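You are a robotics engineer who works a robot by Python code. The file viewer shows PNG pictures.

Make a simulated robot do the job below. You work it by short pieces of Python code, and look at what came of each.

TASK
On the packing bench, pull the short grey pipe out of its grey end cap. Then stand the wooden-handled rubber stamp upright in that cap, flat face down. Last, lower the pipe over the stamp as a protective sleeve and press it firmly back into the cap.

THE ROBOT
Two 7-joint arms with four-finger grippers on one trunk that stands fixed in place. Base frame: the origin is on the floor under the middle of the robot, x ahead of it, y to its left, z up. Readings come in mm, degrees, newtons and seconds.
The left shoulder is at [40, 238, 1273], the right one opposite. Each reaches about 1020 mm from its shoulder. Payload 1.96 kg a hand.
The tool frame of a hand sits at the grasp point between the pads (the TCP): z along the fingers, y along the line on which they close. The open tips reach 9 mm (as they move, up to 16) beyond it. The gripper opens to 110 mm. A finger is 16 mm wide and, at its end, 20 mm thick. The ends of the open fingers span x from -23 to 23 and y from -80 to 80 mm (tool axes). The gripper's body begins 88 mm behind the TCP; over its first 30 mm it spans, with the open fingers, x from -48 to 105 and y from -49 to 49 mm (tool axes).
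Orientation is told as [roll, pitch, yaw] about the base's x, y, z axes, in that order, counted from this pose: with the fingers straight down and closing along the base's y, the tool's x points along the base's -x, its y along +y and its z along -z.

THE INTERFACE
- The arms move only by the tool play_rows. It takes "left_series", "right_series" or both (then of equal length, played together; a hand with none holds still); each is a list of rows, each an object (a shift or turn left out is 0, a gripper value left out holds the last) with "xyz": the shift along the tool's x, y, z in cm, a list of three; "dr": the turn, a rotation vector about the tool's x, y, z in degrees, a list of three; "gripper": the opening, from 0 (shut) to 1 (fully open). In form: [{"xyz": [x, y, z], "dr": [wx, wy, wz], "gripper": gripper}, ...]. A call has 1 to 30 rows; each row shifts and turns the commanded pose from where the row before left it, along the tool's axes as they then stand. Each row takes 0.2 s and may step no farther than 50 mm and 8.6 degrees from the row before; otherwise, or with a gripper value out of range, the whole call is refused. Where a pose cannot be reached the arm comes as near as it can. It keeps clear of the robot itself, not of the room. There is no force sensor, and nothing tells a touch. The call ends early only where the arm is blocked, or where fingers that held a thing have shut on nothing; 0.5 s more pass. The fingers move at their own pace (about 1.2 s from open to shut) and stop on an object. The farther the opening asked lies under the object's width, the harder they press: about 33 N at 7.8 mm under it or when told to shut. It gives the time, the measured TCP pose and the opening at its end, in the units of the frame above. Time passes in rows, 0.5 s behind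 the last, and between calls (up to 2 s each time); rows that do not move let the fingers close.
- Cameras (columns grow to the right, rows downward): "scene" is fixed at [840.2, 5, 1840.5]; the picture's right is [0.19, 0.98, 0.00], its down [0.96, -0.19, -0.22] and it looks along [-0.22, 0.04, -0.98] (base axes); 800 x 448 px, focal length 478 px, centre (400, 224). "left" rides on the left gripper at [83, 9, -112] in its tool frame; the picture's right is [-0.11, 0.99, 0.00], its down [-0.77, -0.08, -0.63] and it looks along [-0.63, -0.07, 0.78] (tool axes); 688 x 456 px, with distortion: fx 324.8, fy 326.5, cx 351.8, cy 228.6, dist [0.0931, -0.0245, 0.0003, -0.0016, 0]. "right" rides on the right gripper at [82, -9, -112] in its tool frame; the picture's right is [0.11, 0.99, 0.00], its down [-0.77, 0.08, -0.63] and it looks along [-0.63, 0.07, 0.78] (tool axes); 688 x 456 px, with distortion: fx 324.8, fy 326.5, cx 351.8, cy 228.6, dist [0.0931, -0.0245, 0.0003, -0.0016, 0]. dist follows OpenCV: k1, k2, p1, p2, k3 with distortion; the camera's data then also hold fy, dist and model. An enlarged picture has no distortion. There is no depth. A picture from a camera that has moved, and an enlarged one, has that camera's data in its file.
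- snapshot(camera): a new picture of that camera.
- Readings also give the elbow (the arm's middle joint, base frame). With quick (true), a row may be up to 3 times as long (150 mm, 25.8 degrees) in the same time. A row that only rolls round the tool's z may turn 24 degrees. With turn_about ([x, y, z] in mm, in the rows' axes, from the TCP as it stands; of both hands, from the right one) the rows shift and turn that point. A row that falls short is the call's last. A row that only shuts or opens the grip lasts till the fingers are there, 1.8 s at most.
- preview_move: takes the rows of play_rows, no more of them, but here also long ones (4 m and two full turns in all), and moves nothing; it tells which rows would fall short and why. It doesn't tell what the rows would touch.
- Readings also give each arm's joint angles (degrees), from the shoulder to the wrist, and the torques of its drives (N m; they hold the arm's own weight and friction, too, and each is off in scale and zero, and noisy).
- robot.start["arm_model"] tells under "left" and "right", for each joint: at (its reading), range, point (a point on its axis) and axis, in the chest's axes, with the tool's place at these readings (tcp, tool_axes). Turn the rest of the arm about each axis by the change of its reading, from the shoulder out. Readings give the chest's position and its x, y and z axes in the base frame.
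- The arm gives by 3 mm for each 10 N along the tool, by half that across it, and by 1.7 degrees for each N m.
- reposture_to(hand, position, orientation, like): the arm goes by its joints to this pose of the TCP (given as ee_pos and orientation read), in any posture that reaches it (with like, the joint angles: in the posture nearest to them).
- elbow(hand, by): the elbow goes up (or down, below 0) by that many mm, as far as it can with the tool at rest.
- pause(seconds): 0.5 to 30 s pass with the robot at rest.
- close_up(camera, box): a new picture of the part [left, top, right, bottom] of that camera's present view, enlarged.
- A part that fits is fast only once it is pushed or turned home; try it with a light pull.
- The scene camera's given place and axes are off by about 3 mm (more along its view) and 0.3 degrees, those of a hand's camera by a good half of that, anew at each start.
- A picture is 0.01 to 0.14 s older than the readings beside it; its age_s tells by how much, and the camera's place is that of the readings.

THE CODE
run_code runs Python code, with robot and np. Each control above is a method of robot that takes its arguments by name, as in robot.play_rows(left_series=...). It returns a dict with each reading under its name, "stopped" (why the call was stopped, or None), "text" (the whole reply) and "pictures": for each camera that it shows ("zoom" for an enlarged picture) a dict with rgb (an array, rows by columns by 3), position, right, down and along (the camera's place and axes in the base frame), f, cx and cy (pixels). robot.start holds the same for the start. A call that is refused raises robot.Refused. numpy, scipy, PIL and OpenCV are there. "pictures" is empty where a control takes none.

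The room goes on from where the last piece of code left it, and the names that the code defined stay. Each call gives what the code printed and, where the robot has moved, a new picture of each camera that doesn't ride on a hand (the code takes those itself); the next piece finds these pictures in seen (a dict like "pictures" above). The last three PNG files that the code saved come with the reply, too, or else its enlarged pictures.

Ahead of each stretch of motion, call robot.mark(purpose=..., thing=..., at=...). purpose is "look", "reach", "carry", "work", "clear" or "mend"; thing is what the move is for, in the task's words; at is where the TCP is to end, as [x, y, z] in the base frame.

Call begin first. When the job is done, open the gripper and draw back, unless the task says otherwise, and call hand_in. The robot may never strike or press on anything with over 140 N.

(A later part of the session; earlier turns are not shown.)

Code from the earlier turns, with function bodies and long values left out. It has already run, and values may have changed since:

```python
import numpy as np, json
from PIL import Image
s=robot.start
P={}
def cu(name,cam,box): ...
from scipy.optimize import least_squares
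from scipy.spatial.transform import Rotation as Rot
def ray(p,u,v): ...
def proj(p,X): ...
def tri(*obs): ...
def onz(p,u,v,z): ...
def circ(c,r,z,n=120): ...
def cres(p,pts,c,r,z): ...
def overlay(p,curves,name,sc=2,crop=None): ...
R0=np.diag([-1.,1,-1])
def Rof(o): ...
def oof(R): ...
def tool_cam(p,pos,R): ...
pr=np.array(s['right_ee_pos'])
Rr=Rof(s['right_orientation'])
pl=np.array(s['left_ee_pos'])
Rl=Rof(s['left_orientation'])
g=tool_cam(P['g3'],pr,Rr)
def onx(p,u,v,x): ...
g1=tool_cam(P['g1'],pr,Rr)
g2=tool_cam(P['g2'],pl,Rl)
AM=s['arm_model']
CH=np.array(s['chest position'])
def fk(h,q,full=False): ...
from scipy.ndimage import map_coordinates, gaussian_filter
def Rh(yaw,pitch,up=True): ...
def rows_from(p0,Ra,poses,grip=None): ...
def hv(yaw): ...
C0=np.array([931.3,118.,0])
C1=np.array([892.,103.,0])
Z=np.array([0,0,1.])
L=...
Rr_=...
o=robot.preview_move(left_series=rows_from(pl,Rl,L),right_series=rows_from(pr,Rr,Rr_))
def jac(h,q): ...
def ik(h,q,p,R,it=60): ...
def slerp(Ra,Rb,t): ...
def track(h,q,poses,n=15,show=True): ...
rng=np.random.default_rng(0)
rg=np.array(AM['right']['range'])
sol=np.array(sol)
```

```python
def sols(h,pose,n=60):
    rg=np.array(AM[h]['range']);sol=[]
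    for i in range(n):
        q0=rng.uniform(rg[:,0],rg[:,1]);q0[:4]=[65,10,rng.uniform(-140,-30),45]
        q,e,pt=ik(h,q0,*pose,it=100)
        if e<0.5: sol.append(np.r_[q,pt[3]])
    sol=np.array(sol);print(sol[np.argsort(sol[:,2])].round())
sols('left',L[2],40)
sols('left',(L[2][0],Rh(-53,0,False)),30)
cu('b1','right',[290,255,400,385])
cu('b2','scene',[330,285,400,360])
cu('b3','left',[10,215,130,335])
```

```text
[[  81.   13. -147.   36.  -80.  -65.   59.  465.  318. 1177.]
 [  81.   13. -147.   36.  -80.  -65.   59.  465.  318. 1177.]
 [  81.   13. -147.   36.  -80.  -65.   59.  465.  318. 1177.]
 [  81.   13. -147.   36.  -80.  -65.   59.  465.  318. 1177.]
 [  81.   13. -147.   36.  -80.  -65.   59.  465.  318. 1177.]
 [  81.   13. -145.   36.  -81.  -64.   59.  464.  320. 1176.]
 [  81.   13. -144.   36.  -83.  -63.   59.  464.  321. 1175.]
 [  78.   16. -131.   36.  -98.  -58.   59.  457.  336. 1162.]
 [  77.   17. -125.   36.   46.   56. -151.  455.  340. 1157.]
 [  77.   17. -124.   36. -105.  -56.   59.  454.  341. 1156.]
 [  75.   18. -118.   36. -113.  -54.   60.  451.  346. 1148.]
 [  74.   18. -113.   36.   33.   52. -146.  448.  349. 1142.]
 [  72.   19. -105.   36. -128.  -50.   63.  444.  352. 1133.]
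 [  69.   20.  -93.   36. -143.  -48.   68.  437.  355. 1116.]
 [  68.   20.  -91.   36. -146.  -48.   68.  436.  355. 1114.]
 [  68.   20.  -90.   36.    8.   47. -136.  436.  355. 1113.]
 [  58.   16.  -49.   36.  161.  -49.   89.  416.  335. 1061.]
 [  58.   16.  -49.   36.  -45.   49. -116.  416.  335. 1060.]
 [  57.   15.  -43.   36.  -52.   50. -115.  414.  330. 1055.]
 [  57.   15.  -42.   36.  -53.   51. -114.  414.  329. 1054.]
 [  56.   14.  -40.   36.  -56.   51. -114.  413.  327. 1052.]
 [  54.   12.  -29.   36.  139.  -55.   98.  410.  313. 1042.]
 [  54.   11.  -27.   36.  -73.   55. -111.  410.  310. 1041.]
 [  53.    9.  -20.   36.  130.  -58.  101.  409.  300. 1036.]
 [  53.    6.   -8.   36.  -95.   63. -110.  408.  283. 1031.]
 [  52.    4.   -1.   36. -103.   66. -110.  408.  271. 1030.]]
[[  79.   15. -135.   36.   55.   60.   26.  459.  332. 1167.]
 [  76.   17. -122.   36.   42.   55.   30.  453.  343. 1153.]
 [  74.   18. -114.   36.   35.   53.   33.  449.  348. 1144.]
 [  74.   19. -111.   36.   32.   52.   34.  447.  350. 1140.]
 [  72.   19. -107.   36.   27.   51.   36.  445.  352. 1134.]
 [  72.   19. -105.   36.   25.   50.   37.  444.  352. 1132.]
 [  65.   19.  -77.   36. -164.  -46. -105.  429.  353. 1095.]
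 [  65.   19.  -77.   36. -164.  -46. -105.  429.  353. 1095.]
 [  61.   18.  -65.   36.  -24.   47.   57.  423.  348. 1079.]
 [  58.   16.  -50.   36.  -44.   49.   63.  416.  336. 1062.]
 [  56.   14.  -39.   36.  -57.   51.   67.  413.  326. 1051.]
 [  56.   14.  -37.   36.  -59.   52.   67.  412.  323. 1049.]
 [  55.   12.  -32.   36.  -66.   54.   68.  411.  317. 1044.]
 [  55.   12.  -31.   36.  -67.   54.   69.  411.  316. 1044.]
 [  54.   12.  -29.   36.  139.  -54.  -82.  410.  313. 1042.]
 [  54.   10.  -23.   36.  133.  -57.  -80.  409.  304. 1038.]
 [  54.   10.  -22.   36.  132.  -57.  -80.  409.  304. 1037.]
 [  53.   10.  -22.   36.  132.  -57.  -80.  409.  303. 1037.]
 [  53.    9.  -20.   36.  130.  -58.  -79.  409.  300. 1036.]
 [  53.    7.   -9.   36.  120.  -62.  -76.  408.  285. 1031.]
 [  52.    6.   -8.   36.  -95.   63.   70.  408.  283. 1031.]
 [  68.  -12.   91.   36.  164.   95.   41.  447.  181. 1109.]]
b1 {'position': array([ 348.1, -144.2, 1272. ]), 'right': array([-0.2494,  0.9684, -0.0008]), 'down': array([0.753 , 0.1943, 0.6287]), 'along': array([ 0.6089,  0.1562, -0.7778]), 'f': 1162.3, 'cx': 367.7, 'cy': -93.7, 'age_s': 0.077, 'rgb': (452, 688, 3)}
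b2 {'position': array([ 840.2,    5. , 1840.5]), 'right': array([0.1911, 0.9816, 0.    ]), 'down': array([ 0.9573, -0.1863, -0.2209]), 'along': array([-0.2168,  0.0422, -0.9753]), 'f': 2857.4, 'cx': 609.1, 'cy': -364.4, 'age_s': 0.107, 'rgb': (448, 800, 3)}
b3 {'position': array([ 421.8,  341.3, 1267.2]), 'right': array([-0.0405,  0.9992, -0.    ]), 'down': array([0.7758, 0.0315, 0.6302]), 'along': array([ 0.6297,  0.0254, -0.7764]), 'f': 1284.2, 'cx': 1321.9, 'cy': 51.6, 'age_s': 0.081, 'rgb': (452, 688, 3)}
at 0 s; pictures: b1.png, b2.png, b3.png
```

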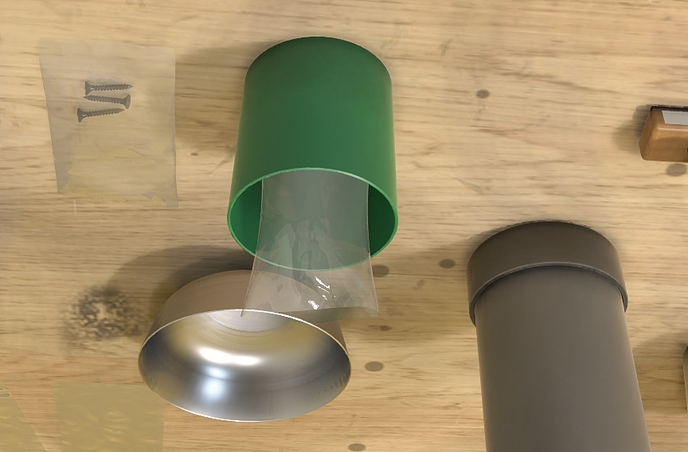

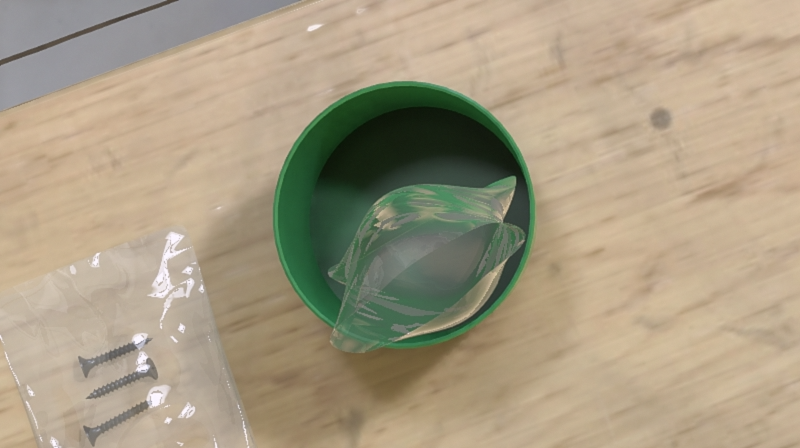

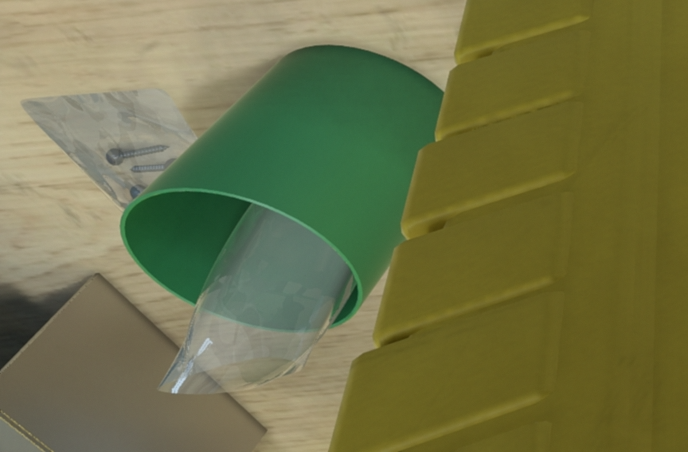

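```python
for a,b in [((357,287),(452,277)),((433,263),(521,254)),((338,252),(490,226)),((420,222),(571,198)),((262,263),(352,253)),((328,251),(424,222)),((360,205),(525,185)),((267,402),(180,407)),((308,400),(205,403)),((263,272),(334,258))]:
    print(a,tri((g1,*a),(g2,*b)))
def edgefit(p,c,r,z,angs,w=5,sign=0):
    """sub-pixel edge points near a projected circle"""
    im=gaussian_filter(p['rgb'].astype(float),(0.8,0.8,0));out=[]
    for a in np.radians(angs):
        X=lambda a,rr:np.array([c[0]+rr*np.cos(a),c[1]+rr*np.sin(a),z])
        q=proj(p,X(a,r))[0];t=proj(p,X(a+.01,r))[0]-q;t/=np.linalg.norm(t);n=np.array([t[1],-t[0]])
        if n@(proj(p,X(a,r+1))[0]-q)<0:n=-n
        d=np.arange(-w,w+.01,.1);pts=q+d[:,None]*n
        v=np.stack([map_coordinates(im[...,k],[pts[:,1],pts[:,0]],order=3,prefilter=False) for k in range(3)],1)
        gr=np.gradient(v,axis=0)
        gg=np.linalg.norm(gr,axis=1) if sign==0 else sign*gr.sum(1)
        out.append(pts[np.argmax(gg)])
    return np.array(out)
def fitc(p,pts,z,r=None,c0=None):
    X=np.array([onz(p,u,v,z)[:2] for u,v in pts])
    c0=X.mean(0) if c0 is None else c0[:2]
    if r is None: o=least_squares(lambda a:np.linalg.norm(X-a[:2],axis=1)-a[2],[*c0,45],loss='soft_l1',f_scale=.2)
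    else: o=least_squares(lambda a:np.linalg.norm(X-a[:2],axis=1)-r,[*c0],loss='soft_l1',f_scale=.2)
    return o.x.round(2),round(float(np.median(np.abs(o.fun))),2)
c=np.array([931.2,118.0])
e1=edgefit(P['s1'],c,41.4,1013,np.arange(0,360,6),sign=1)
e2=edgefit(P['s1'],c,44,1013,np.arange(0,360,6),w=3)
e3=edgefit(P['r1'],c,44,1013.3,np.arange(-80,100,6),w=2,sign=0)
e4=edgefit(P['r1'],c,41.4,1013.3,np.arange(0,360,6),w=3,sign=1)
for z_ in (1012,1013,1014): print(z_,fitc(P['s1'],e1,z_),fitc(P['s1'],e2,z_),fitc(P['r1'],e4,z_))
e5=edgefit(P['r1'],c,47.4,848.6,np.arange(125,285,5),w=5,sign=1)
print('cap bottom',fitc(P['r1'],e5,848.6,c0=c))
cu('r3','right',[372,312,432,356])
overlay(P['r3'],[circ(c,47.5,848.6),circ(c,47.5,878.5),circ(c,44,878.5)],'o1.png')
overlay(P['s1'],[circ(c,47.5,878.5),circ(c,44,878.5),circ(c,41.4,852),circ(c,44,1013)],'o2.png',3,[190,50,600,420])
```

```text
(357, 287) (array([-43.3, -15.4, -94.3]), [0.5, 0.5])
(433, 263) (array([-41.3,  13.9, -90.8]), [0.1, 0.1])
(338, 252) (array([ -43.4,  -14. , -122. ]), [2.5, 2.5])
(420, 222) (array([ -42. ,   17.1, -121.5]), [1.8, 1.8])
(262, 263) (array([-23.9, -46.2, -97. ]), [0.3, 0.3])
(328, 251) (array([-25.5, -20.6, -99.5]), [3.3, 3.3])
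(360, 205) (array([ -35.1,   -0.8, -129.9]), [0.9, 0.9])
(267, 402) (array([-19.3, -80.7,   4.7]), [0.2, 0.2])
(308, 400) (array([-17.4, -65.7,  15.6]), [0.6, 0.6])
(263, 272) (array([-20.6, -48.4, -88.1]), [1.2, 1.2])
1012 (array([931.1 , 117.93,  41.71]), 0.02) (array([931.06, 117.88,  44.32]), 0.03) (array([935.  , 120.  ,  41.83]), 0.14)
1013 (array([930.99, 117.8 ,  41.66]), 0.02) (array([930.95, 117.74,  44.26]), 0.03) (array([932.74, 118.98,  41.67]), 0.14)
1014 (array([930.88, 117.66,  41.61]), 0.02) (array([930.84, 117.6 ,  44.21]), 0.03) (array([930.48, 117.96,  41.51]), 0.14)
cap bottom (array([929.85, 117.29,  45.4 ]), 0.32)
r3 {'position': array([ 348.1, -144.2, 1272. ]), 'right': array([-0.2494,  0.9684, -0.0008]), 'down': array([0.753 , 0.1943, 0.6287]), 'along': array([ 0.6089,  0.1562, -0.7778]), 'f': 3426.1, 'cx': -180.2, 'cy': -866.3, 'age_s': 0.077, 'rgb': (452, 688, 3)}
at 0 s; pictures: r3.png, o1.png, o2.png
```

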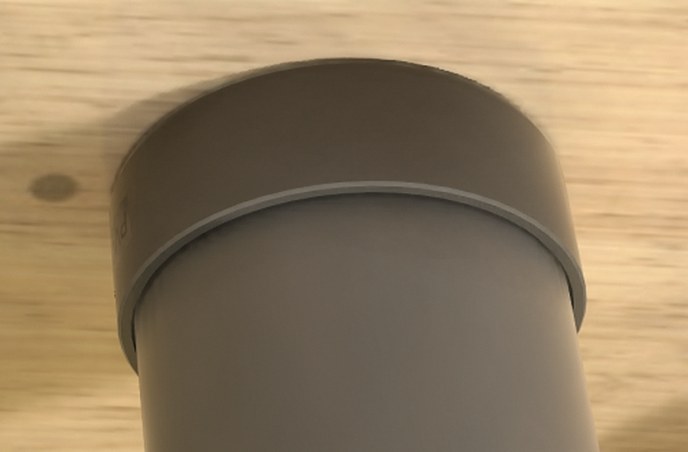

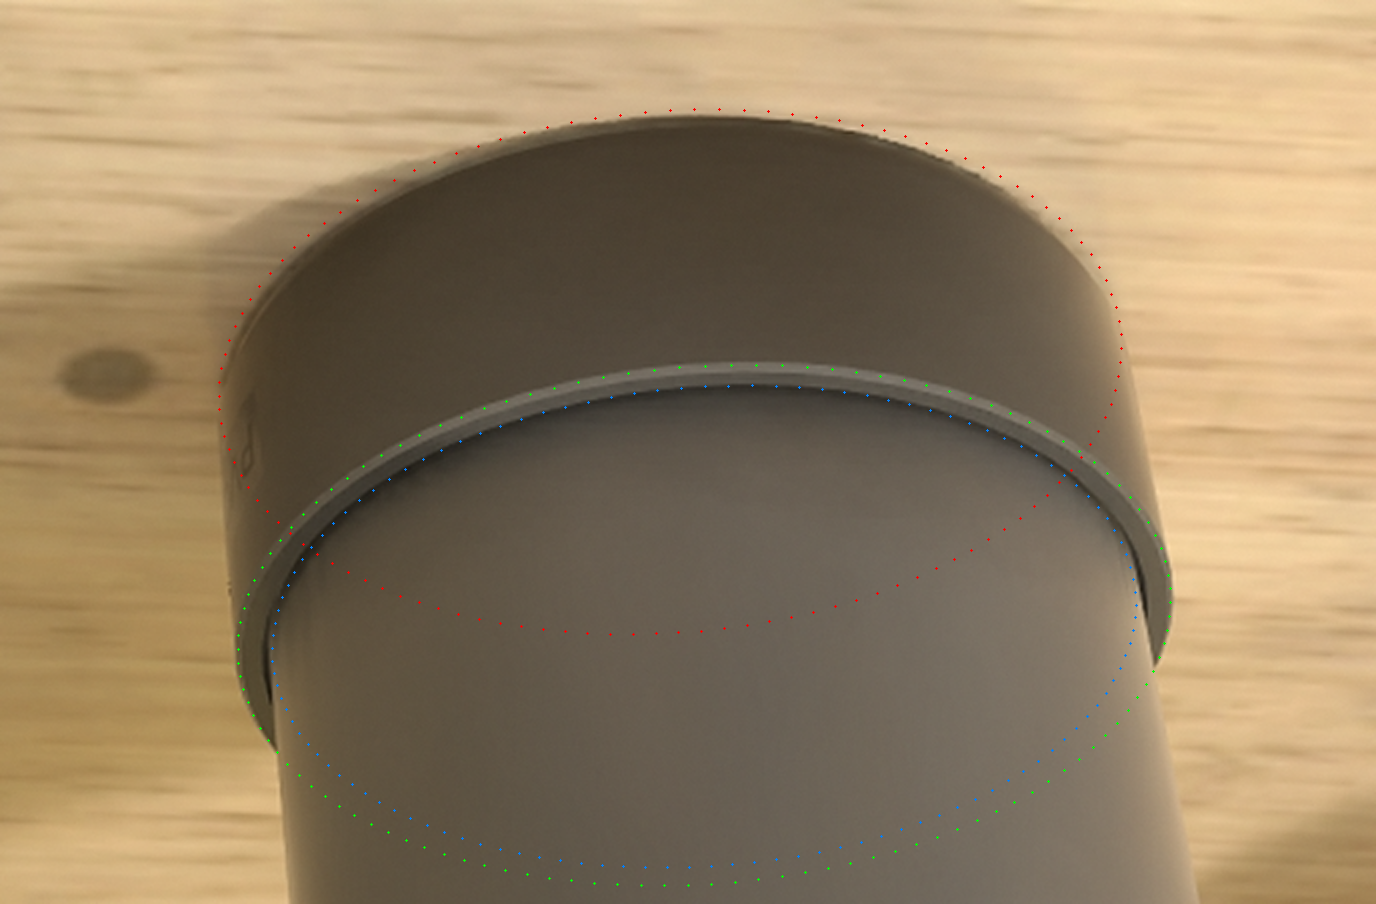

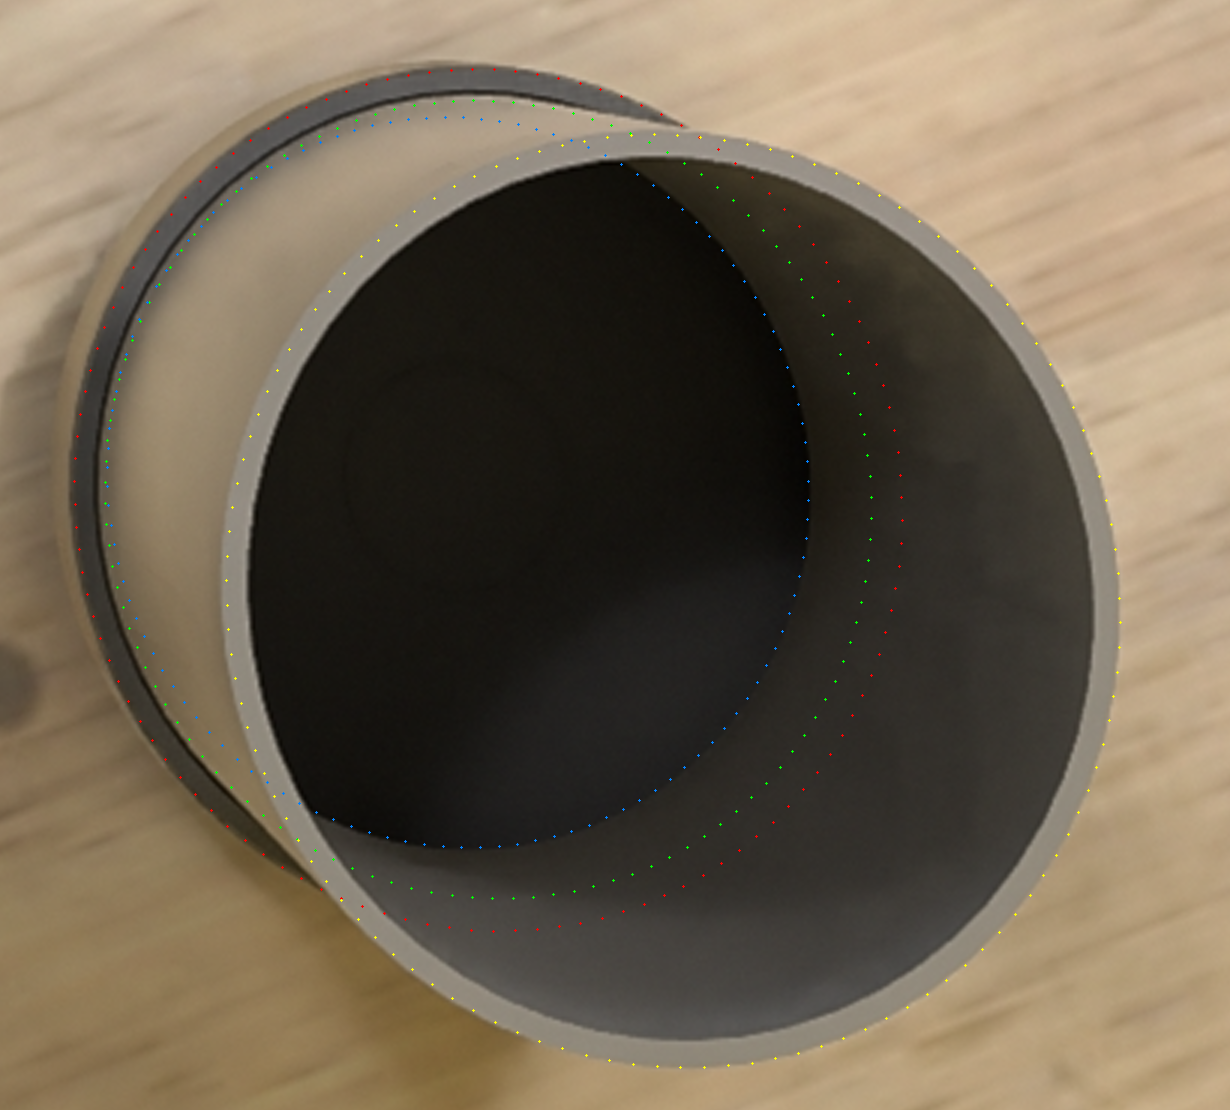

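```python
from scipy.spatial import cKDTree
TZ=848.6
C0=np.array([930.8,117.8,0]);ST=np.array([783.6,154.4,0])
def boxpts(x,y,z,st=4):
    gs=[np.linspace(a,b,max(2,int(abs(b-a)/st)+1)) for a,b in(x,y,z)]
    G=np.stack(np.meshgrid(*gs,indexing='ij'),-1);m=np.zeros(G.shape[:3],bool)
    m[[0,-1]]=1;m[:,[0,-1]]=1;m[:,:,[0,-1]]=1
    return G[m]
_gc={}
def grip_pts(h,w):
    k=(h,round(w))
    if k in _gc:return _gc[k]
    B=boxpts((-23,23),(0,24),(-88,9));t=(B[:,2]+88)/88
    yin=24+t*35;F=np.stack([B[:,0],np.minimum(yin+B[:,1],80),B[:,2]],1)
    da=np.arcsin(55/147)-np.arcsin(w/2/147);pv=np.array([15,-135.])
    Rm=np.array([[np.cos(da),-np.sin(da)],[np.sin(da),np.cos(da)]])
    F[:,1:]=(F[:,1:]-pv)@Rm.T+pv
    cy=9 if h=='left' else -9
    a=np.linspace(0,2*np.pi,60);W=np.array([[50*np.cos(b),50*np.sin(b),z] for z in np.arange(-135,-300,-6) for b in a])
    _gc[k]=np.vstack([F,F*[1,-1,1],boxpts((-29,29),(-51,51),(-135,-88)),boxpts((-48,-29),(-17,17),(-124,-88)),boxpts((29,105),(cy-22,cy+22),(-140,-88)),W])
    return _gc[k]
def dcyl(X,c,r,z0,z1):
    dr=np.linalg.norm(X[:,:2]-np.array(c[:2]),axis=1)-r;dz=np.maximum(X[:,2]-z1,z0-X[:,2])
    return np.where((dr<0)&(dz<0),np.maximum(dr,dz),np.hypot(np.maximum(dr,0),np.maximum(dz,0))).min()
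def dbox(X,c,yaw,hx,hy,z1):
    d=X-np.array([c[0],c[1],0]);q=np.stack([abs(d@hv(yaw))-hx,abs(d@hv(yaw+90))-hy,X[:,2]-z1],1)
    return (np.linalg.norm(np.maximum(q,0),axis=1)+np.minimum(q.max(1),0)).min()
def world(h,pose,w): return grip_pts(h,w)@pose[1].T+pose[0]
def clear(X,pipe=None,stamp=ST):
    o=dict(table=X[:,2].min()-TZ,green=dcyl(X,(807.6,-54),41,0,929),bag=dcyl(X,(826,-52),36,0,965),white=dcyl(X,(994,288),58,0,940),bowl=dcyl(X,(1003,-52),66,0,902))
    if stamp is not None:o.update(knob=dcyl(X,stamp,16,0,926),base=dbox(X,stamp,9.5,15,31,868))
    if pipe is not None:o['pipe']=dcyl(X,pipe,44.2,852+pipe[2],1014+pipe[2])
    return {k:round(float(v)) for k,v in o.items()}
def dd(A,B): return round(float(cKDTree(A).query(B)[0].min()))
for C1 in (np.array([892.,103,0]),np.array([895.,97,0]),np.array([898.,92,0])):
  for yr in (17,20,23):
    pr_=(C1-6*hv(yr)+886.5*Z,Rh(yr,9));X=world('right',pr_,110)
    q,e,_=ik('right',[64,-2,-89,40,-6,-25,-82],*pr_,it=200)
    print(C1,yr,clear(X,C1),[dd(X,world('left',(C1-8*hv(yl)+985*Z,Rh(yl,0)),86)) for yl in(-50,-55)],q.round(),round(e,1))
for yl in (-50,-55,-58):
    print(ik('left',[69,20,-93,36,-143,-48,68],np.array([895.,97,0])-8*hv(yl)+985*Z,Rh(yl,0),200)[:2])
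for yl in (-36,-40,-44):
    print(ik('left',[69,20,-93,36,-143,-48,68],C0-8*hv(yl)+985*Z,Rh(yl,0),200)[:2])
```

```text
[892. 103.   0.] 17 {'table': 4, 'green': 33, 'bag': 42, 'white': 102, 'bowl': 49, 'knob': 12, 'base': 4, 'pipe': 11} [4, 7] [ 58.  -7. -77.  33. -42. -29. -58.] 0.0
[892. 103.   0.] 20 {'table': 4, 'green': 27, 'bag': 36, 'white': 106, 'bowl': 47, 'knob': 14, 'base': 6, 'pipe': 11} [6, 8] [ 57.  -6. -76.  33. -48. -25. -57.] 0.0
[892. 103.   0.] 23 {'table': 4, 'green': 20, 'bag': 30, 'white': 109, 'bowl': 46, 'knob': 16, 'base': 6, 'pipe': 11} [8, 7] [ 57.  -5. -74.  33. -55. -20. -55.] 0.0
[895.  97.   0.] 17 {'table': 4, 'green': 27, 'bag': 35, 'white': 104, 'bowl': 42, 'knob': 18, 'base': 7, 'pipe': 11} [4, 7] [ 58.  -6. -77.  33. -43. -28. -58.] 0.0
[895.  97.   0.] 20 {'table': 4, 'green': 20, 'bag': 29, 'white': 107, 'bowl': 41, 'knob': 21, 'base': 7, 'pipe': 11} [6, 8] [ 58.  -5. -76.  33. -49. -24. -57.] 0.0
[895.  97.   0.] 23 {'table': 4, 'green': 13, 'bag': 23, 'white': 111, 'bowl': 39, 'knob': 23, 'base': 7, 'pipe': 11} [8, 7] [ 57.  -5. -73.  33. -57. -20. -54.] 0.0
[898.  92.   0.] 17 {'table': 4, 'green': 21, 'bag': 30, 'white': 105, 'bowl': 37, 'knob': 24, 'base': 9, 'pipe': 11} [4, 7] [ 58.  -6. -77.  32. -44. -28. -57.] 0.0
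[898.  92.   0.] 20 {'table': 4, 'green': 14, 'bag': 24, 'white': 109, 'bowl': 35, 'knob': 26, 'base': 10, 'pipe': 11} [6, 8] [ 58.  -5. -75.  32. -50. -24. -55.] 0.0
[898.  92.   0.] 23 {'table': 4, 'green': 7, 'bag': 17, 'white': 112, 'bowl': 34, 'knob': 28, 'base': 12, 'pipe': 11} [8, 7] [ 57.  -5. -73.  32. -59. -19. -52.] 0.0
(array([  68.16597066,   20.37820466,  -91.32753147,   39.89788555, -142.67298827,  -41.15858071,   61.71128432]), np.float64(0.021302373886324676))
(array([  69.16923657,   16.45437114,  -94.30908409,   28.95010902, -143.44186538,  -53.89362728,   72.40295717]), np.float64(0.04803998478924798))
(array([  69.07375001,   10.78117381,  -95.01137279,   14.91291873, -143.04299267,  -66.45219669,   81.29499563]), np.float64(0.01736227611700722))
(array([  64.51239642,   19.46834752,  -79.91804159,   42.07018095, -139.52718278,  -24.45903133,   42.68708546]), np.float64(0.0006319428268496071))
(array([  66.91358729,   18.18016366,  -86.17816433,   36.37252765, -140.5499717 ,  -32.72592068,   53.10801339]), np.float64(0.00034714890227153573))
(array([  68.37339142,   15.5263763 ,  -90.51201043,   28.20028342, -141.73522928,  -42.4157743 ,   63.32073126]), np.float64(0.0030226140788075706))
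at 0 s; pictures: none, as the robot has not moved
```

```python
C1=np.array([895.,98,0]);YR=20;YL0=-38;YL1=-52;ZL=987
Rhov=(C1-85*hv(YR)+1030*Z,Rh(YR,12))
Lhov=(C0-125*hv(YL0)+1040*Z,Rh(YL0,3))
qR,e,_=ik('right',[64,-2,-89,40,-30,-25,-70],*Rhov,it=200);print(qR.round(),e)
qL,e,_=ik('left',[68,20,-90,36,8,47,-136],*Lhov,it=200);print(qL.round(),e)
for h,q1 in(('right',qR),('left',qL)):
    q0=np.array(s[h+'_joint angles'])
    for t in np.linspace(0,1,11):
        po=fk(h,q0+(q1-q0)*t);X=world(h,po,110);print(h,po[0].round(),po[1][:,2].round(2),min(clear(X,C0).values()),X[:,2].min().round())
PARK=np.array([865.,235,0])
Lseq=[(C0-8*hv(YL0)+ZL*Z,Rh(YL0,0)),(C1-8*hv(YL1)+ZL*Z,Rh(YL1,0)),(C1-8*hv(YL1)+(ZL+60)*Z,Rh(YL1,0)),(PARK+(ZL+120)*Z,Rh(YL1,0)),(C1-8*hv(YL1)+(ZL+110)*Z,Rh(YL1,0)),(C1-8*hv(YL1)+ZL*Z,Rh(YL1,0))]
Rseq=[(C1-6*hv(YR)+886.5*Z,Rh(YR,9)),(C1-30*hv(YR)+970*Z,Rh(YR,15)),(ST-30*hv(10)+970*Z,Rh(10,22)),(ST+910*Z,Rh(10,22)),(ST+970*Z,Rh(10,22)),(C1+970*Z,Rh(10,22)),(C1+913*Z,Rh(10,22)),(C1-100*hv(15)+980*Z,Rh(15,15))]
track('left',qL,Lseq);print();track('right',qR,Rseq);print()
track('left',s['left_joint angles'],[Lhov]+Lseq)
print(robot.preview_move(left_series=rows_from(pl,Rl,[Lhov]+Lseq))['text'])
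```

```text
[ 69.  14. -86.  81.   7. -56. -80.] 0.0012320929164093006
[  60.   40.  -72.   77.   23.    6. -137.] 0.0013108263050708906
right [ 428. -124. 1160.] [-0.  0. -1.] 302 1151.0
right [ 427.  -61. 1148.] [-0.13  0.22 -0.97] 270 1118.0
right [ 427.    3. 1149.] [-0.25  0.44 -0.86] 251 1099.0
right [ 437.   65. 1164.] [-0.31  0.66 -0.68] 249 1098.0
right [ 464.  119. 1187.] [-0.29  0.84 -0.46] 263 1111.0
right [ 511.  158. 1208.] [-0.17  0.96 -0.23] 283 1131.0
right [ 577.  178. 1216.] [ 0.04  1.   -0.04] 293 1147.0
right [ 653.  178. 1204.] [0.31 0.95 0.05] 254 1138.0
right [ 726.  157. 1166.] [0.58 0.81 0.05] 174 1101.0
right [ 783.  119. 1105.] [ 0.8   0.6  -0.05] 99 1060.0
right [ 815.   69. 1030.] [ 0.92  0.33 -0.21] 43 1001.0
left [ 504.  345. 1155.] [ 0.  0. -1.] 297 1145.0
left [ 558.  324. 1138.] [ 0.13 -0.08 -0.99] 272 1121.0
left [ 615.  304. 1125.] [ 0.27 -0.16 -0.95] 258 1107.0
left [ 670.  287. 1115.] [ 0.42 -0.22 -0.88] 229 1086.0
left [ 721.  273. 1108.] [ 0.55 -0.28 -0.79] 192 1059.0
left [ 765.  260. 1103.] [ 0.67 -0.33 -0.67] 152 1037.0
left [ 800.  248. 1098.] [ 0.76 -0.38 -0.53] 123 1024.0
left [ 825.  236. 1092.] [ 0.81 -0.43 -0.4 ] 117 1012.0
left [ 839.  224. 1081.] [ 0.84 -0.48 -0.26] 112 1005.0
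left [ 841.  210. 1064.] [ 0.83 -0.54 -0.15] 93 1009.0
left [ 832.  195. 1040.] [ 0.79 -0.61 -0.05] 89 997.0
[  64.   19.  -77.   40.   16.   27. -141.] 0.0 [ 428.  351. 1092.]
[  68.   19.  -89.   37.    8.   45. -136.] 0.0 [ 435.  354. 1111.]
[  72.   24.  -89.   47.   10.   37. -131.] 0.0 [ 436.  389. 1145.]
[  78.   38.  -93.   56.    7.   42. -126.] 0.0 [ 398.  486. 1193.]
[  76.   27.  -90.   53.   11.   32. -126.] 0.0 [ 437.  407. 1175.]
[  68.   19.  -88.   37.    8.   45. -135.] 0.0 [ 435.  354. 1111.]

[ 60.  -5. -85.  33. -44. -27. -51.] 0.0 [ 419. -166. 1055.]
[ 68.   6. -89.  61.   2. -42. -80.] 0.0 [ 450. -250. 1107.]
[ 62.   1. -82.  78.  18. -80. -78.] 0.0 [ 431. -213. 1067.]
[ 61.  -3. -86.  65.  11. -68. -76.] 0.0 [ 424. -186. 1059.]
[ 64.  -1. -83.  71.  18. -74. -79.] 0.0 [ 437. -197. 1082.]
[ 70.  -3. -87.  48.  17. -48. -87.] 0.0 [ 454. -183. 1126.]
[ 67.  -6. -89.  38.   9. -41. -83.] 0.0 [ 439. -156. 1101.]
[ 64.  11. -85.  80.   7. -63. -78.] 0.0 [ 435. -292. 1080.]

[ 57.  39. -65.  77. 158.  -6.  89.] 0.0 [ 349.  494. 1085.]
[ 57.  15. -49.  40. 160. -27.  79.] 0.0 [ 413.  330. 1052.]
[ 58.  16. -52.  37. 164. -46.  87.] 0.0 [ 417.  336. 1063.]
[ 61.  21. -57.  47. 161. -38.  94.] 0.0 [ 418.  371. 1085.]
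[ 63.  35. -58.  56. 164. -44. 102.] 0.0 [ 384.  470. 1119.]
[ 65.  24. -60.  53. 159. -34.  99.] 0.0 [ 422.  392. 1111.]
[ 58.  16. -52.  37. 164. -46.  87.] 0.0 [ 417.  336. 1063.]
every row is in reach
at 0 s; pictures: scene
```

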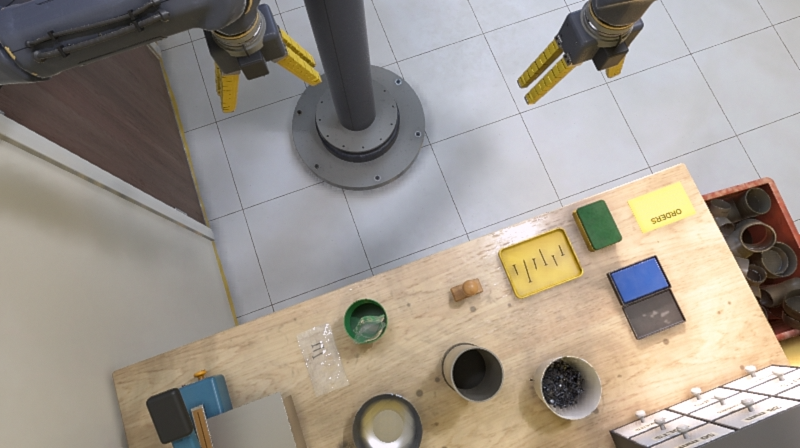

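```python
Rcap=(C1-6*hv(YR)+886.5*Z,Rh(YR,9))
Rhov=(C1-70*hv(YR)+1030*Z,Rh(YR,12))
qR,e,_=ik('right',[64,-2,-89,40,-30,-25,-70],*Rhov,it=200)
for t in np.linspace(0,1,6): print(clear(world('right',(Rhov[0]+(Rcap[0]-Rhov[0])*t,slerp(Rhov[1],Rcap[1],t)),110),C0))
def mark(purpose,thing,at): robot.mark(purpose=purpose,thing=thing,at=[round(float(a),1) for a in at])
mark('reach','grey end cap',Rcap[0])
try:
    o=robot.reposture_to(hand='right',position=Rhov[0].tolist(),orientation=oof(Rhov[1]).tolist(),like=qR.tolist())
    print(o['text'])
    def snap(name,cam):
        p=robot.snapshot(camera=cam)['pictures'][cam];P[name]=p;Image.fromarray(p['rgb']).save(name+'.png');return p
    snap('ra','right');snap('la','left')
except robot.Refused as ex: print('refused',ex)
```

```text
{'table': 153, 'green': 83, 'bag': 46, 'white': 187, 'bowl': 135, 'knob': 80, 'base': 138, 'pipe': 73}
{'table': 123, 'green': 59, 'bag': 26, 'white': 167, 'bowl': 107, 'knob': 54, 'base': 111, 'pipe': 58}
{'table': 93, 'green': 37, 'bag': 21, 'white': 149, 'bowl': 81, 'knob': 29, 'base': 85, 'pipe': 47}
{'table': 64, 'green': 21, 'bag': 26, 'white': 132, 'bowl': 61, 'knob': 10, 'base': 59, 'pipe': 37}
{'table': 34, 'green': 21, 'bag': 30, 'white': 118, 'bowl': 50, 'knob': 15, 'base': 33, 'pipe': 29}
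{'table': 4, 'green': 21, 'bag': 30, 'white': 107, 'bowl': 42, 'knob': 20, 'base': 7, 'pipe': 21}
t: 5.1
left_ee_pos: [505.3, 346.8, 1153.8]
left_orientation: [0.0, 0.0, 8.5]
left_opening: 109.9
left_joint angles: [110.1, 59.7, -99.1, 114.3, 140.3, -114.4, 100.4]
left_joint torques: [20.71, -5.35, 11.18, -2.5, -0.04, -0.24, -0.24]
left_elbow: [280.2, 602.7, 1355.7]
right_ee_pos: [829.5, 73.5, 1029.6]
right_orientation: [0.1, 78.1, -159.9]
right_opening: 109.8
right_joint angles: [68.8, 12.3, -85.6, 77.8, 6.0, -53.2, -81.2]
right_joint torques: [35.06, -4.87, 13.85, 4.55, -0.63, -0.18, -0.15]
right_elbow: [449.5, -299.7, 1114.2]
chest position: [-1.2, -0.2, 1273.0]
chest axes: [[1.0, 0.0, 0.0], [0.0, 1.0, 0.0], [0.0, 0.0, 1.0]]
at 5 s; pictures: scene, ra.png, la.png
```

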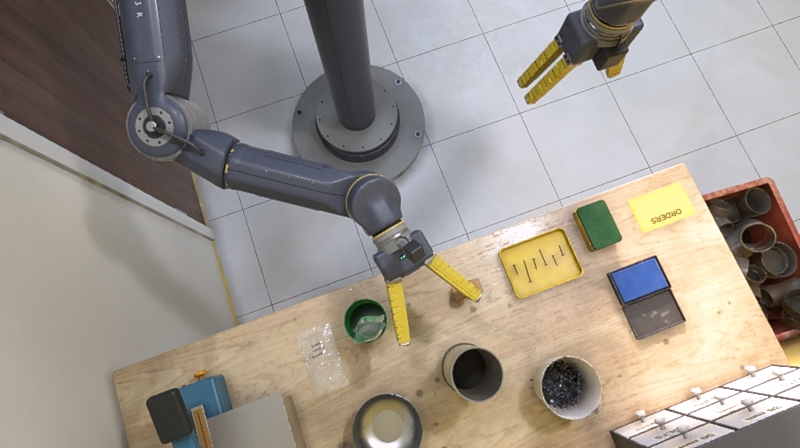

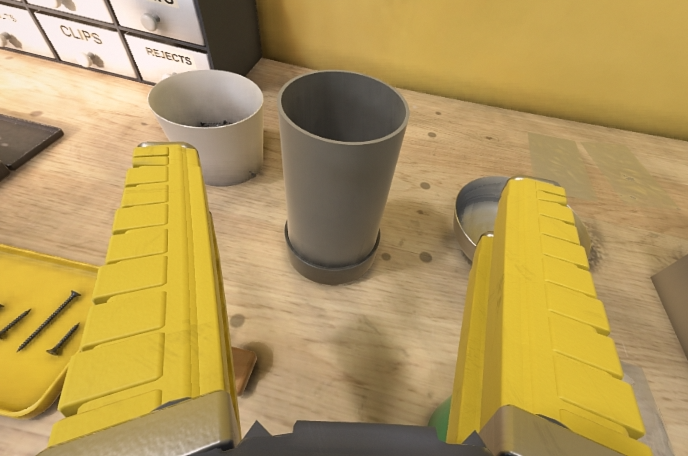

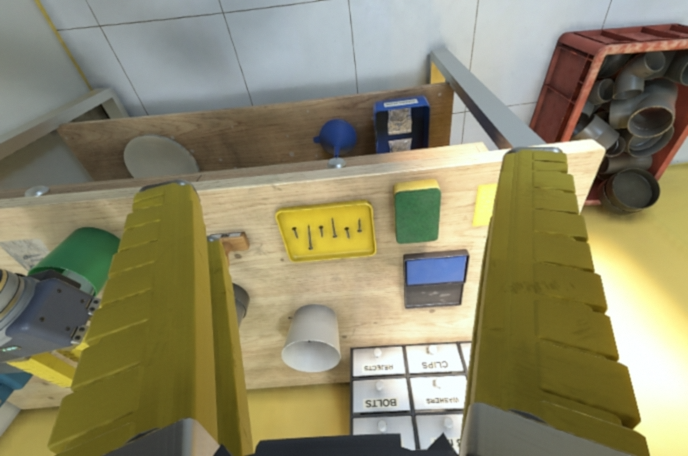

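```python
last=o
cu('ra1','right',[260,200,450,300])
cu('ra2','right',[260,55,430,165])
cu('ra3','right',[215,295,300,400])
cu('sg','scene',[340,170,500,350])
overlay(P['ra1'],[circ(C0,47.7,848.6),circ(C0,47.7,878.5),circ((943.9,59.6),5,848.9),circ((962.1,20.8),7,848.6)],'o1.png')
overlay(P['ra2'],[circ(C0,44.2,1013.8),circ(C0,41.6,1013.8)],'o2.png')
```

```text
ra1 {'position': array([ 738.9,   50.2, 1133.5]), 'right': array([ 0.3599, -0.9271,  0.1045]), 'down': array([-0.6998, -0.3424, -0.6269]), 'along': array([ 0.617 ,  0.1525, -0.772 ]), 'f': 1185.7, 'cx': 331.9, 'cy': 148.9, 'age_s': 0.085, 'rgb': (452, 688, 3)}
ra2 {'position': array([ 738.9,   50.2, 1133.5]), 'right': array([ 0.3599, -0.9271,  0.1045]), 'down': array([-0.6998, -0.3424, -0.6269]), 'along': array([ 0.617 ,  0.1525, -0.772 ]), 'f': 1327.4, 'cx': 370.7, 'cy': 698.8, 'age_s': 0.085, 'rgb': (452, 688, 3)}
ra3 {'position': array([ 738.9,   50.2, 1133.5]), 'right': array([ 0.3599, -0.9271,  0.1045]), 'down': array([-0.6998, -0.3424, -0.6269]), 'along': array([ 0.617 ,  0.1525, -0.772 ]), 'f': 1446.7, 'cx': 754.5, 'cy': -288.3, 'age_s': 0.085, 'rgb': (452, 688, 3)}
sg {'position': array([ 840.2,    5. , 1840.5]), 'right': array([0.1911, 0.9816, 0.    ]), 'down': array([ 0.9573, -0.1863, -0.2209]), 'along': array([-0.2168,  0.0422, -0.9753]), 'f': 1190.6, 'cx': 350.2, 'cy': 134.4, 'age_s': 0.082, 'rgb': (448, 800, 3)}
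at 5 s; pictures: sg.png, o1.png, o2.png
```

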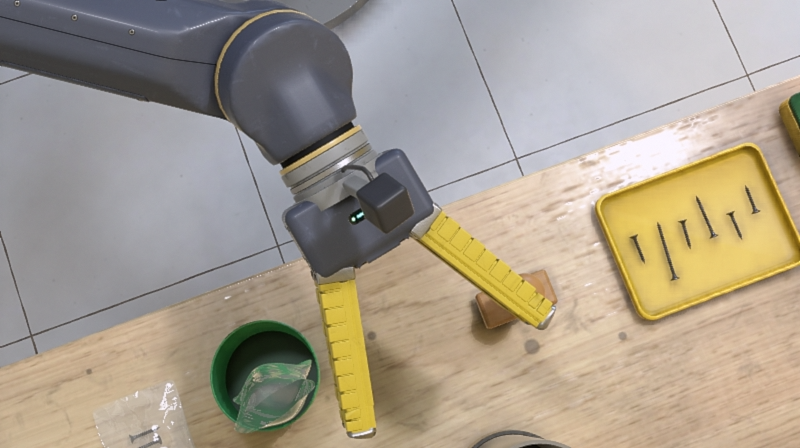

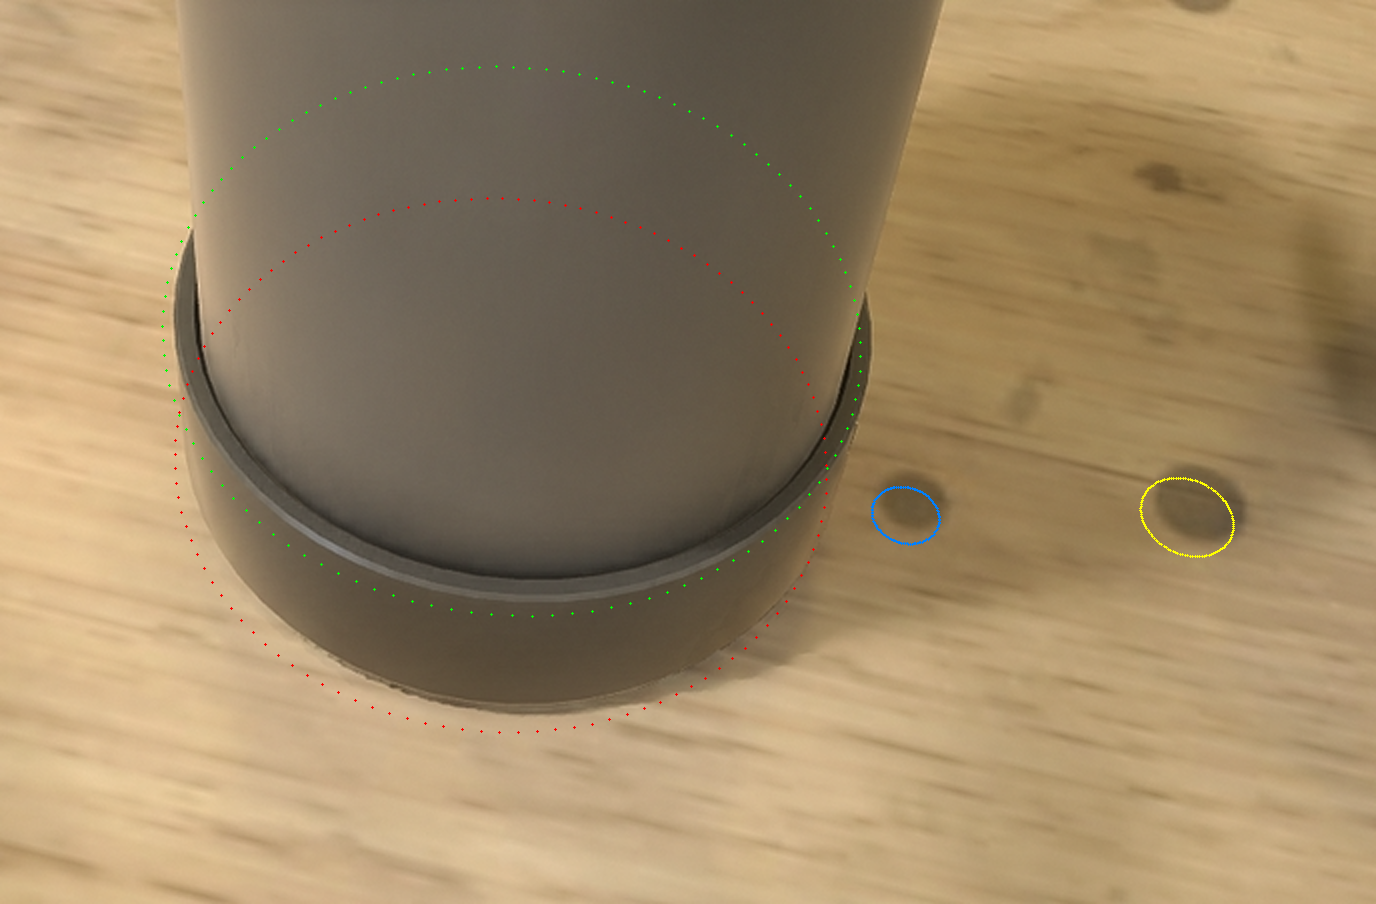

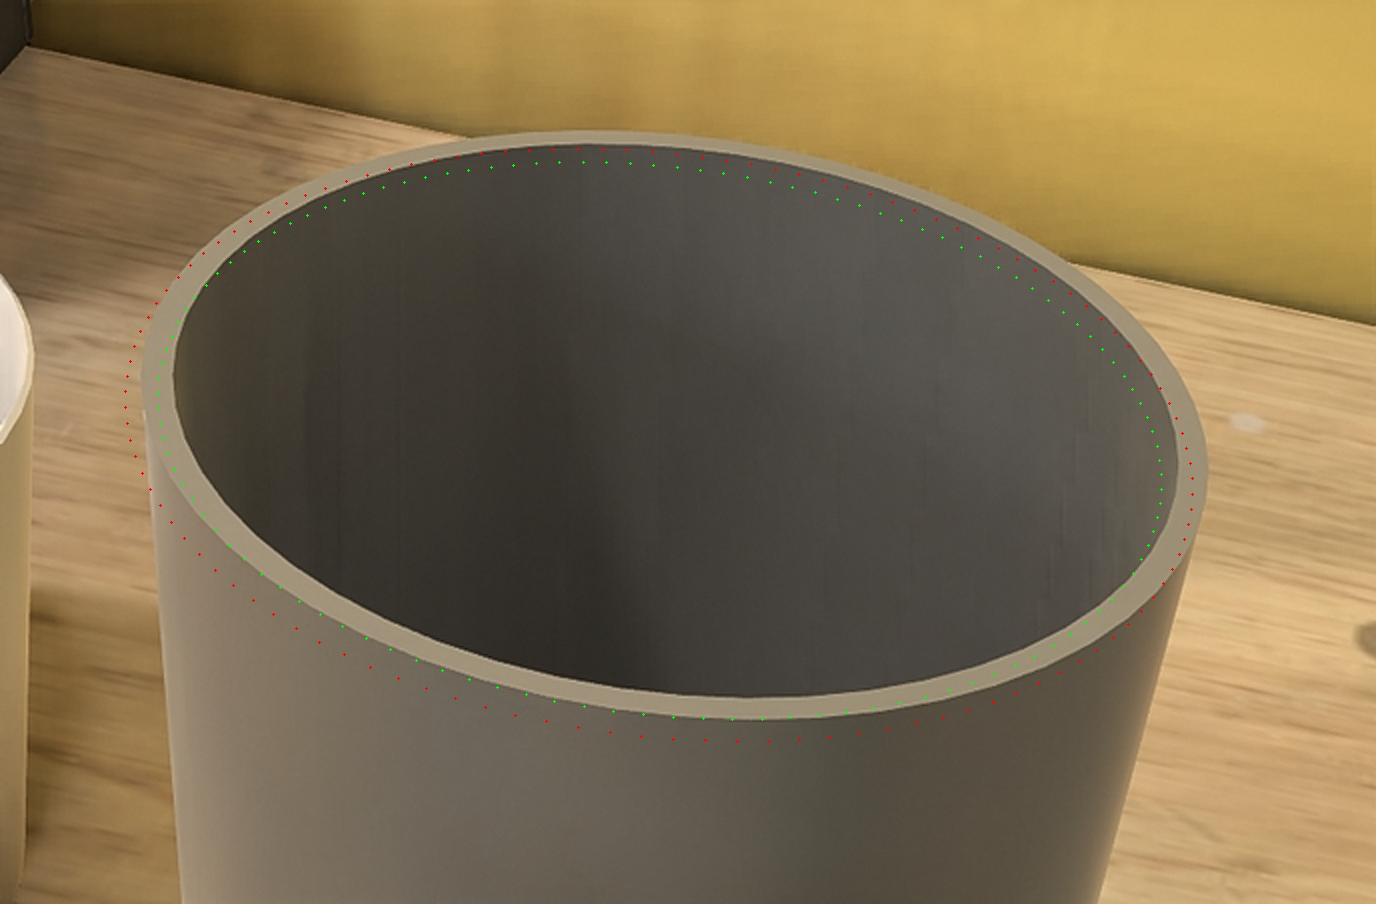

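```python
def blob(p,u,v,r):
    im=gaussian_filter(p['rgb'].astype(float).mean(2),1.0)
    for _ in range(3):
        yy,xx=np.mgrid[:im.shape[0],:im.shape[1]];d=np.hypot(xx-u,yy-v)
        bg=np.median(im[(d>r*1.2)&(d<r*1.6)]);fg=np.median(im[d<r*.4]);m=(d<r*1.25)&(im<(bg+fg)/2)
        u,v=xx[m].mean(),yy[m].mean()
    return round(u,1),round(v,1)
qC=proj(P['ra3'],[824.5,159,848.6])[0]
OBS={'A':[('r3',*blob(P['r3'],53,187,23)),('s1',*blob(P['s1'],188,278,15)),('ra1',*blob(P['ra1'],456,250,17))],
     'B':[('r1',147,98.5),('s1',*blob(P['s1'],89,354,20)),('ra1',*blob(P['ra1'],599,251,22))],
     'C':[('r2',307,215),('s2',*blob(P['s2'],428,396,27)),('l1',*blob(P['l1'],333,174,13)),('ra3',*blob(P['ra3'],*qC,27))],
     'D':[('s2',*blob(P['s2'],752,357,15)),('l1',*blob(P['l1'],498,188,7))],
     'E':[('b1',*blob(P['b1'],483,94,7)),('b2',*blob(P['b2'],661,119,11))]}
print(OBS)
CAMOF={'r1':('R',0),'r2':('R',0),'r3':('R',0),'b1':('R',0),'ra1':('R',1),'ra2':('R',1),'ra3':('R',1),'l1':('L',2),'s1':('S',None),'s2':('S',None),'b2':('S',None)}
e6=edgefit(P['ra2'],(934,117.3),41.6,1013.8,np.arange(0,360,6),w=6,sign=1)
CIR=[('s1',e1[::4]),('r1',e4[::4]),('ra2',e6[::4])]
def adj(p,d):
    B=np.stack([p['right'],p['down'],p['along']],1);B2=B@Rot.from_rotvec(np.radians(d[3:])).as_matrix()
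    q=dict(p);q['position']=p['position']+B@d[:3];q['right'],q['down'],q['along']=B2.T;return q
keys=list(OBS)
def unpack(x): return dict(S=x[0:6],R=x[6:12],L=x[12:18]),x[18:36].reshape(3,6),x[36],x[37:41],x[41:].reshape(-1,2)
def res(x):
    E,N,tz,pc,pts=unpack(x);out=[]
    cam=lambda n:adj(P[n],E[CAMOF[n][0]]+(0 if CAMOF[n][1] is None else N[CAMOF[n][1]]))
    for k,xy in zip(keys,pts):
        for n,u,v in OBS[k]: out+=list((proj(cam(n),[*xy,tz])[0]-[u,v])/1.0)
    for n,ee in CIR:
        p=cam(n)
        out+=[(np.linalg.norm(onz(p,u,v,pc[2])[:2]-pc[:2])-pc[3])/0.2 for u,v in ee]
    out+=list(E['S']/[2,2,4,.2,.2,.2])+list(E['R']/[1.1,1.1,2,.11,.11,.11])+list(E['L']/[1.1,1.1,2,.11,.11,.11])+list((N/[.3,.3,.3,.06,.06,.06]).ravel())
    return np.array(out)
x0=np.r_[np.zeros(36),848.6,930.8,117.8,1013.8,41.6,np.ravel([onz(P[OBS[k][0][0]],*OBS[k][0][1:],848.6)[:2] for k in keys])]
o_=least_squares(res,x0,loss='soft_l1');E,N,tz,pc,pts=unpack(o_.x)
cov=np.linalg.inv(o_.jac.T@o_.jac);sd=np.sqrt(np.diag(cov))
print({k:v.round(2) for k,v in E.items()},N.round(2),tz,pc,sd[36:41],o_.fun[:28].round(1))
KN={k:np.r_[xy,tz] for k,xy in zip(keys,pts)}
print('ball',tri((adj(P['r2'],E['R']+N[0]),393,300),(adj(P['s2'],E['S']),401.5,205)))
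```

```text
{'A': [('r3', np.float64(54.6), np.float64(187.5)), ('s1', np.float64(189.5), np.float64(278.4)), ('ra1', np.float64(455.6), np.float64(249.9))], 'B': [('r1', 147, 98.5), ('s1', np.float64(89.7), np.float64(354.2)), ('ra1', np.float64(599.9), np.float64(251.9))], 'C': [('r2', 307, 215), ('s2', np.float64(427.0), np.float64(396.6)), ('l1', np.float64(332.7), np.float64(173.4)), ('ra3', np.float64(253.6), np.float64(111.9))], 'D': [('s2', np.float64(754.2), np.float64(360.9)), ('l1', np.float64(498.6), np.float64(188.5))], 'E': [('b1', np.float64(482.1), np.float64(93.6)), ('b2', np.float64(660.0), np.float64(118.5))]}
{'S': array([-0.38,  0.13, -2.7 , -0.01,  0.04,  0.11]), 'R': array([-0.34, -0.14, -0.36, -0.07, -0.  ,  0.13]), 'L': array([ 0.28, -1.36,  0.6 ,  0.14,  0.03,  0.02])} [[-0.02  0.02  0.05 -0.03  0.01  0.04]
 [-0.   -0.03 -0.06  0.01 -0.01 -0.01]
 [ 0.02 -0.07  0.01  0.03  0.01  0.01]] 850.0968302675534 [ 932.13142904  117.30588471 1015.17524325   41.68025283] [1.37683788 1.19935836 0.62872629 1.25153367 0.10456138] [ 0.3 -0.4 -0.1  0.4  0.2 -0.1 -1.2 -0.1 -0.1 -0.2 -0.3 -0.3 -0.5  1.9  0.2 -0.1  0.1 -0.1 -0.1  0.3  0.   0.1 -0.  -0.2  0.   0.2 -0.  -0.1]
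ball (array([784.7, 154.8, 910.2]), [0.3, 0.3])
at 5 s; pictures: none, as the robot has not moved
```

```python
TZ=850.;C0=np.array([932.1,117.3,0]);ST=np.array([784.7,154.8,0]);C1=np.array([896.,97.5,0]);ZL=989
Rcap=(C1-6*hv(YR)+888*Z,Rh(YR,9))
CMD={'right':Rhov,'left':(pl,Rl)}
def ease(t): return t*t*(3-2*t)
def bez(ctrl,t):
    c=[np.array(a,float) for a in ctrl]
    while len(c)>1:c=[a+(b-a)*t for a,b in zip(c,c[1:])]
    return c[0]
def curve(a,b,n,via=()):
    return [(bez([a[0],*via,b[0]],ease(t)),slerp(a[1],b[1],ease(t))) for t in np.linspace(0,1,n+1)[1:]]
def meas(o,h): return np.array(o[h+'_ee_pos']),Rof(o[h+'_orientation'])
def report(o):
    print('t',o['t'],'stopped',o['stopped'])
    for h in('left','right'):
        p,R=meas(o,h)
        print(h,p,'err',(p-CMD[h][0]).round(1),np.degrees(Rot.from_matrix(R@CMD[h][1].T).as_rotvec()).round(2),'open',o[h+'_opening'],'q',o[h+'_joint angles'],'tau',o[h+'_joint torques'])
def play(left=None,right=None,gl=None,gr=None,preview=False):
    global last
    kw={}
    if left:kw['left_series']=rows_from(*CMD['left'],left,gl)
    if right:kw['right_series']=rows_from(*CMD['right'],right,gr)
    t=robot.preview_move(**kw)['text']
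    if preview: print(t);return
    if 'every row is in reach' not in t: raise RuntimeError(t)
    o=robot.play_rows(**kw)
    if left:CMD['left']=left[-1]
    if right:CMD['right']=right[-1]
    last=o;report(o)
    if o['stopped']: print(o['text']);raise RuntimeError('stopped')
    return o
path=curve(CMD['right'],Rcap,14,via=[Rcap[0]-5*hv(YR)+95*Z])
cl=[clear(world('right',p,110),C0) for p in path];print({k:min(c[k] for c in cl) for k in cl[0]})
Lhov=(C0-40*hv(YL0)+1075*Z,Rh(-41,0))
qL,e,_=ik('left',[68,20,-90,36,8,47,-136],*Lhov,it=200);print(qL.round(),e)
q0=np.array(s['left_joint angles']);XR=world('right',Rcap,110)
print([(min(clear(world('left',fk('left',q0+(qL-q0)*t),110),C0).values()),dd(XR,world('left',fk('left',q0+(qL-q0)*t),110))) for t in np.linspace(0,1,11)])
o=play(right=path)
mark('reach','short grey pipe',C0-8*hv(YL0)+ZL*Z)
o=robot.reposture_to(hand='left',position=Lhov[0].tolist(),orientation=oof(Lhov[1]).tolist(),like=qL.tolist());CMD['left']=Lhov;last=o;report(o)
snap('rb','right');snap('lb','left');
```

```text
{'table': 4, 'green': 20, 'bag': 27, 'white': 106, 'bowl': 41, 'knob': 18, 'base': 8, 'pipe': 22}
[  70.   29.  -81.   59.   19.   18. -133.] 0.0033133761171325548
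[(295, 304), (276, 271), (259, 226), (224, 187), (183, 156), (154, 136), (112, 128), (83, 144), (71, 148), (61, 114), (45, 50)]
t 8.4 stopped None
left [ 505.3  346.7 1153.8] err [ 0.  -0.1  0. ] [0. 0. 0.] open 109.9 q [110.1, 59.7, -99.1, 114.3, 140.3, -114.4, 100.4] tau [21.49, -4.98, 11.07, -2.2, 0.0, -0.34, -0.19]
right [889.3  95.6 887.8] err [-1.1  0.2 -0.2] [0.04 0.02 0.4 ] open 109.8 q [59.1, -4.7, -81.9, 33.9, -44.5, -26.3, -53.4] tau [35.32, -7.93, 6.73, 5.65, -0.19, -0.63, 0.04]
solution.py:74: UserWarning: Gimbal lock detected. Setting third angle to zero since it is not possible to uniquely determine all angles.
t 14.4 stopped None
left [ 901.2  142.1 1075.8] err [0.6 0.2 0.8] [ 0.3   0.05 -0.2 ] open 109.9 q [70.2, 29.5, -81.0, 58.7, 19.0, 17.8, -133.4] tau [34.38, 2.69, 9.4, 1.24, 0.14, 0.53, -0.15]
right [889.4  95.5 887.7] err [-1.   0.1 -0.3] [-0.   0.   0.2] open 109.8 q [59.1, -4.7, -81.9, 33.9, -44.4, -26.3, -53.5] tau [35.54, -7.74, 7.91, 5.36, -0.44, -0.57, -0.06]
at 14 s; pictures: scene, rb.png, lb.png
```

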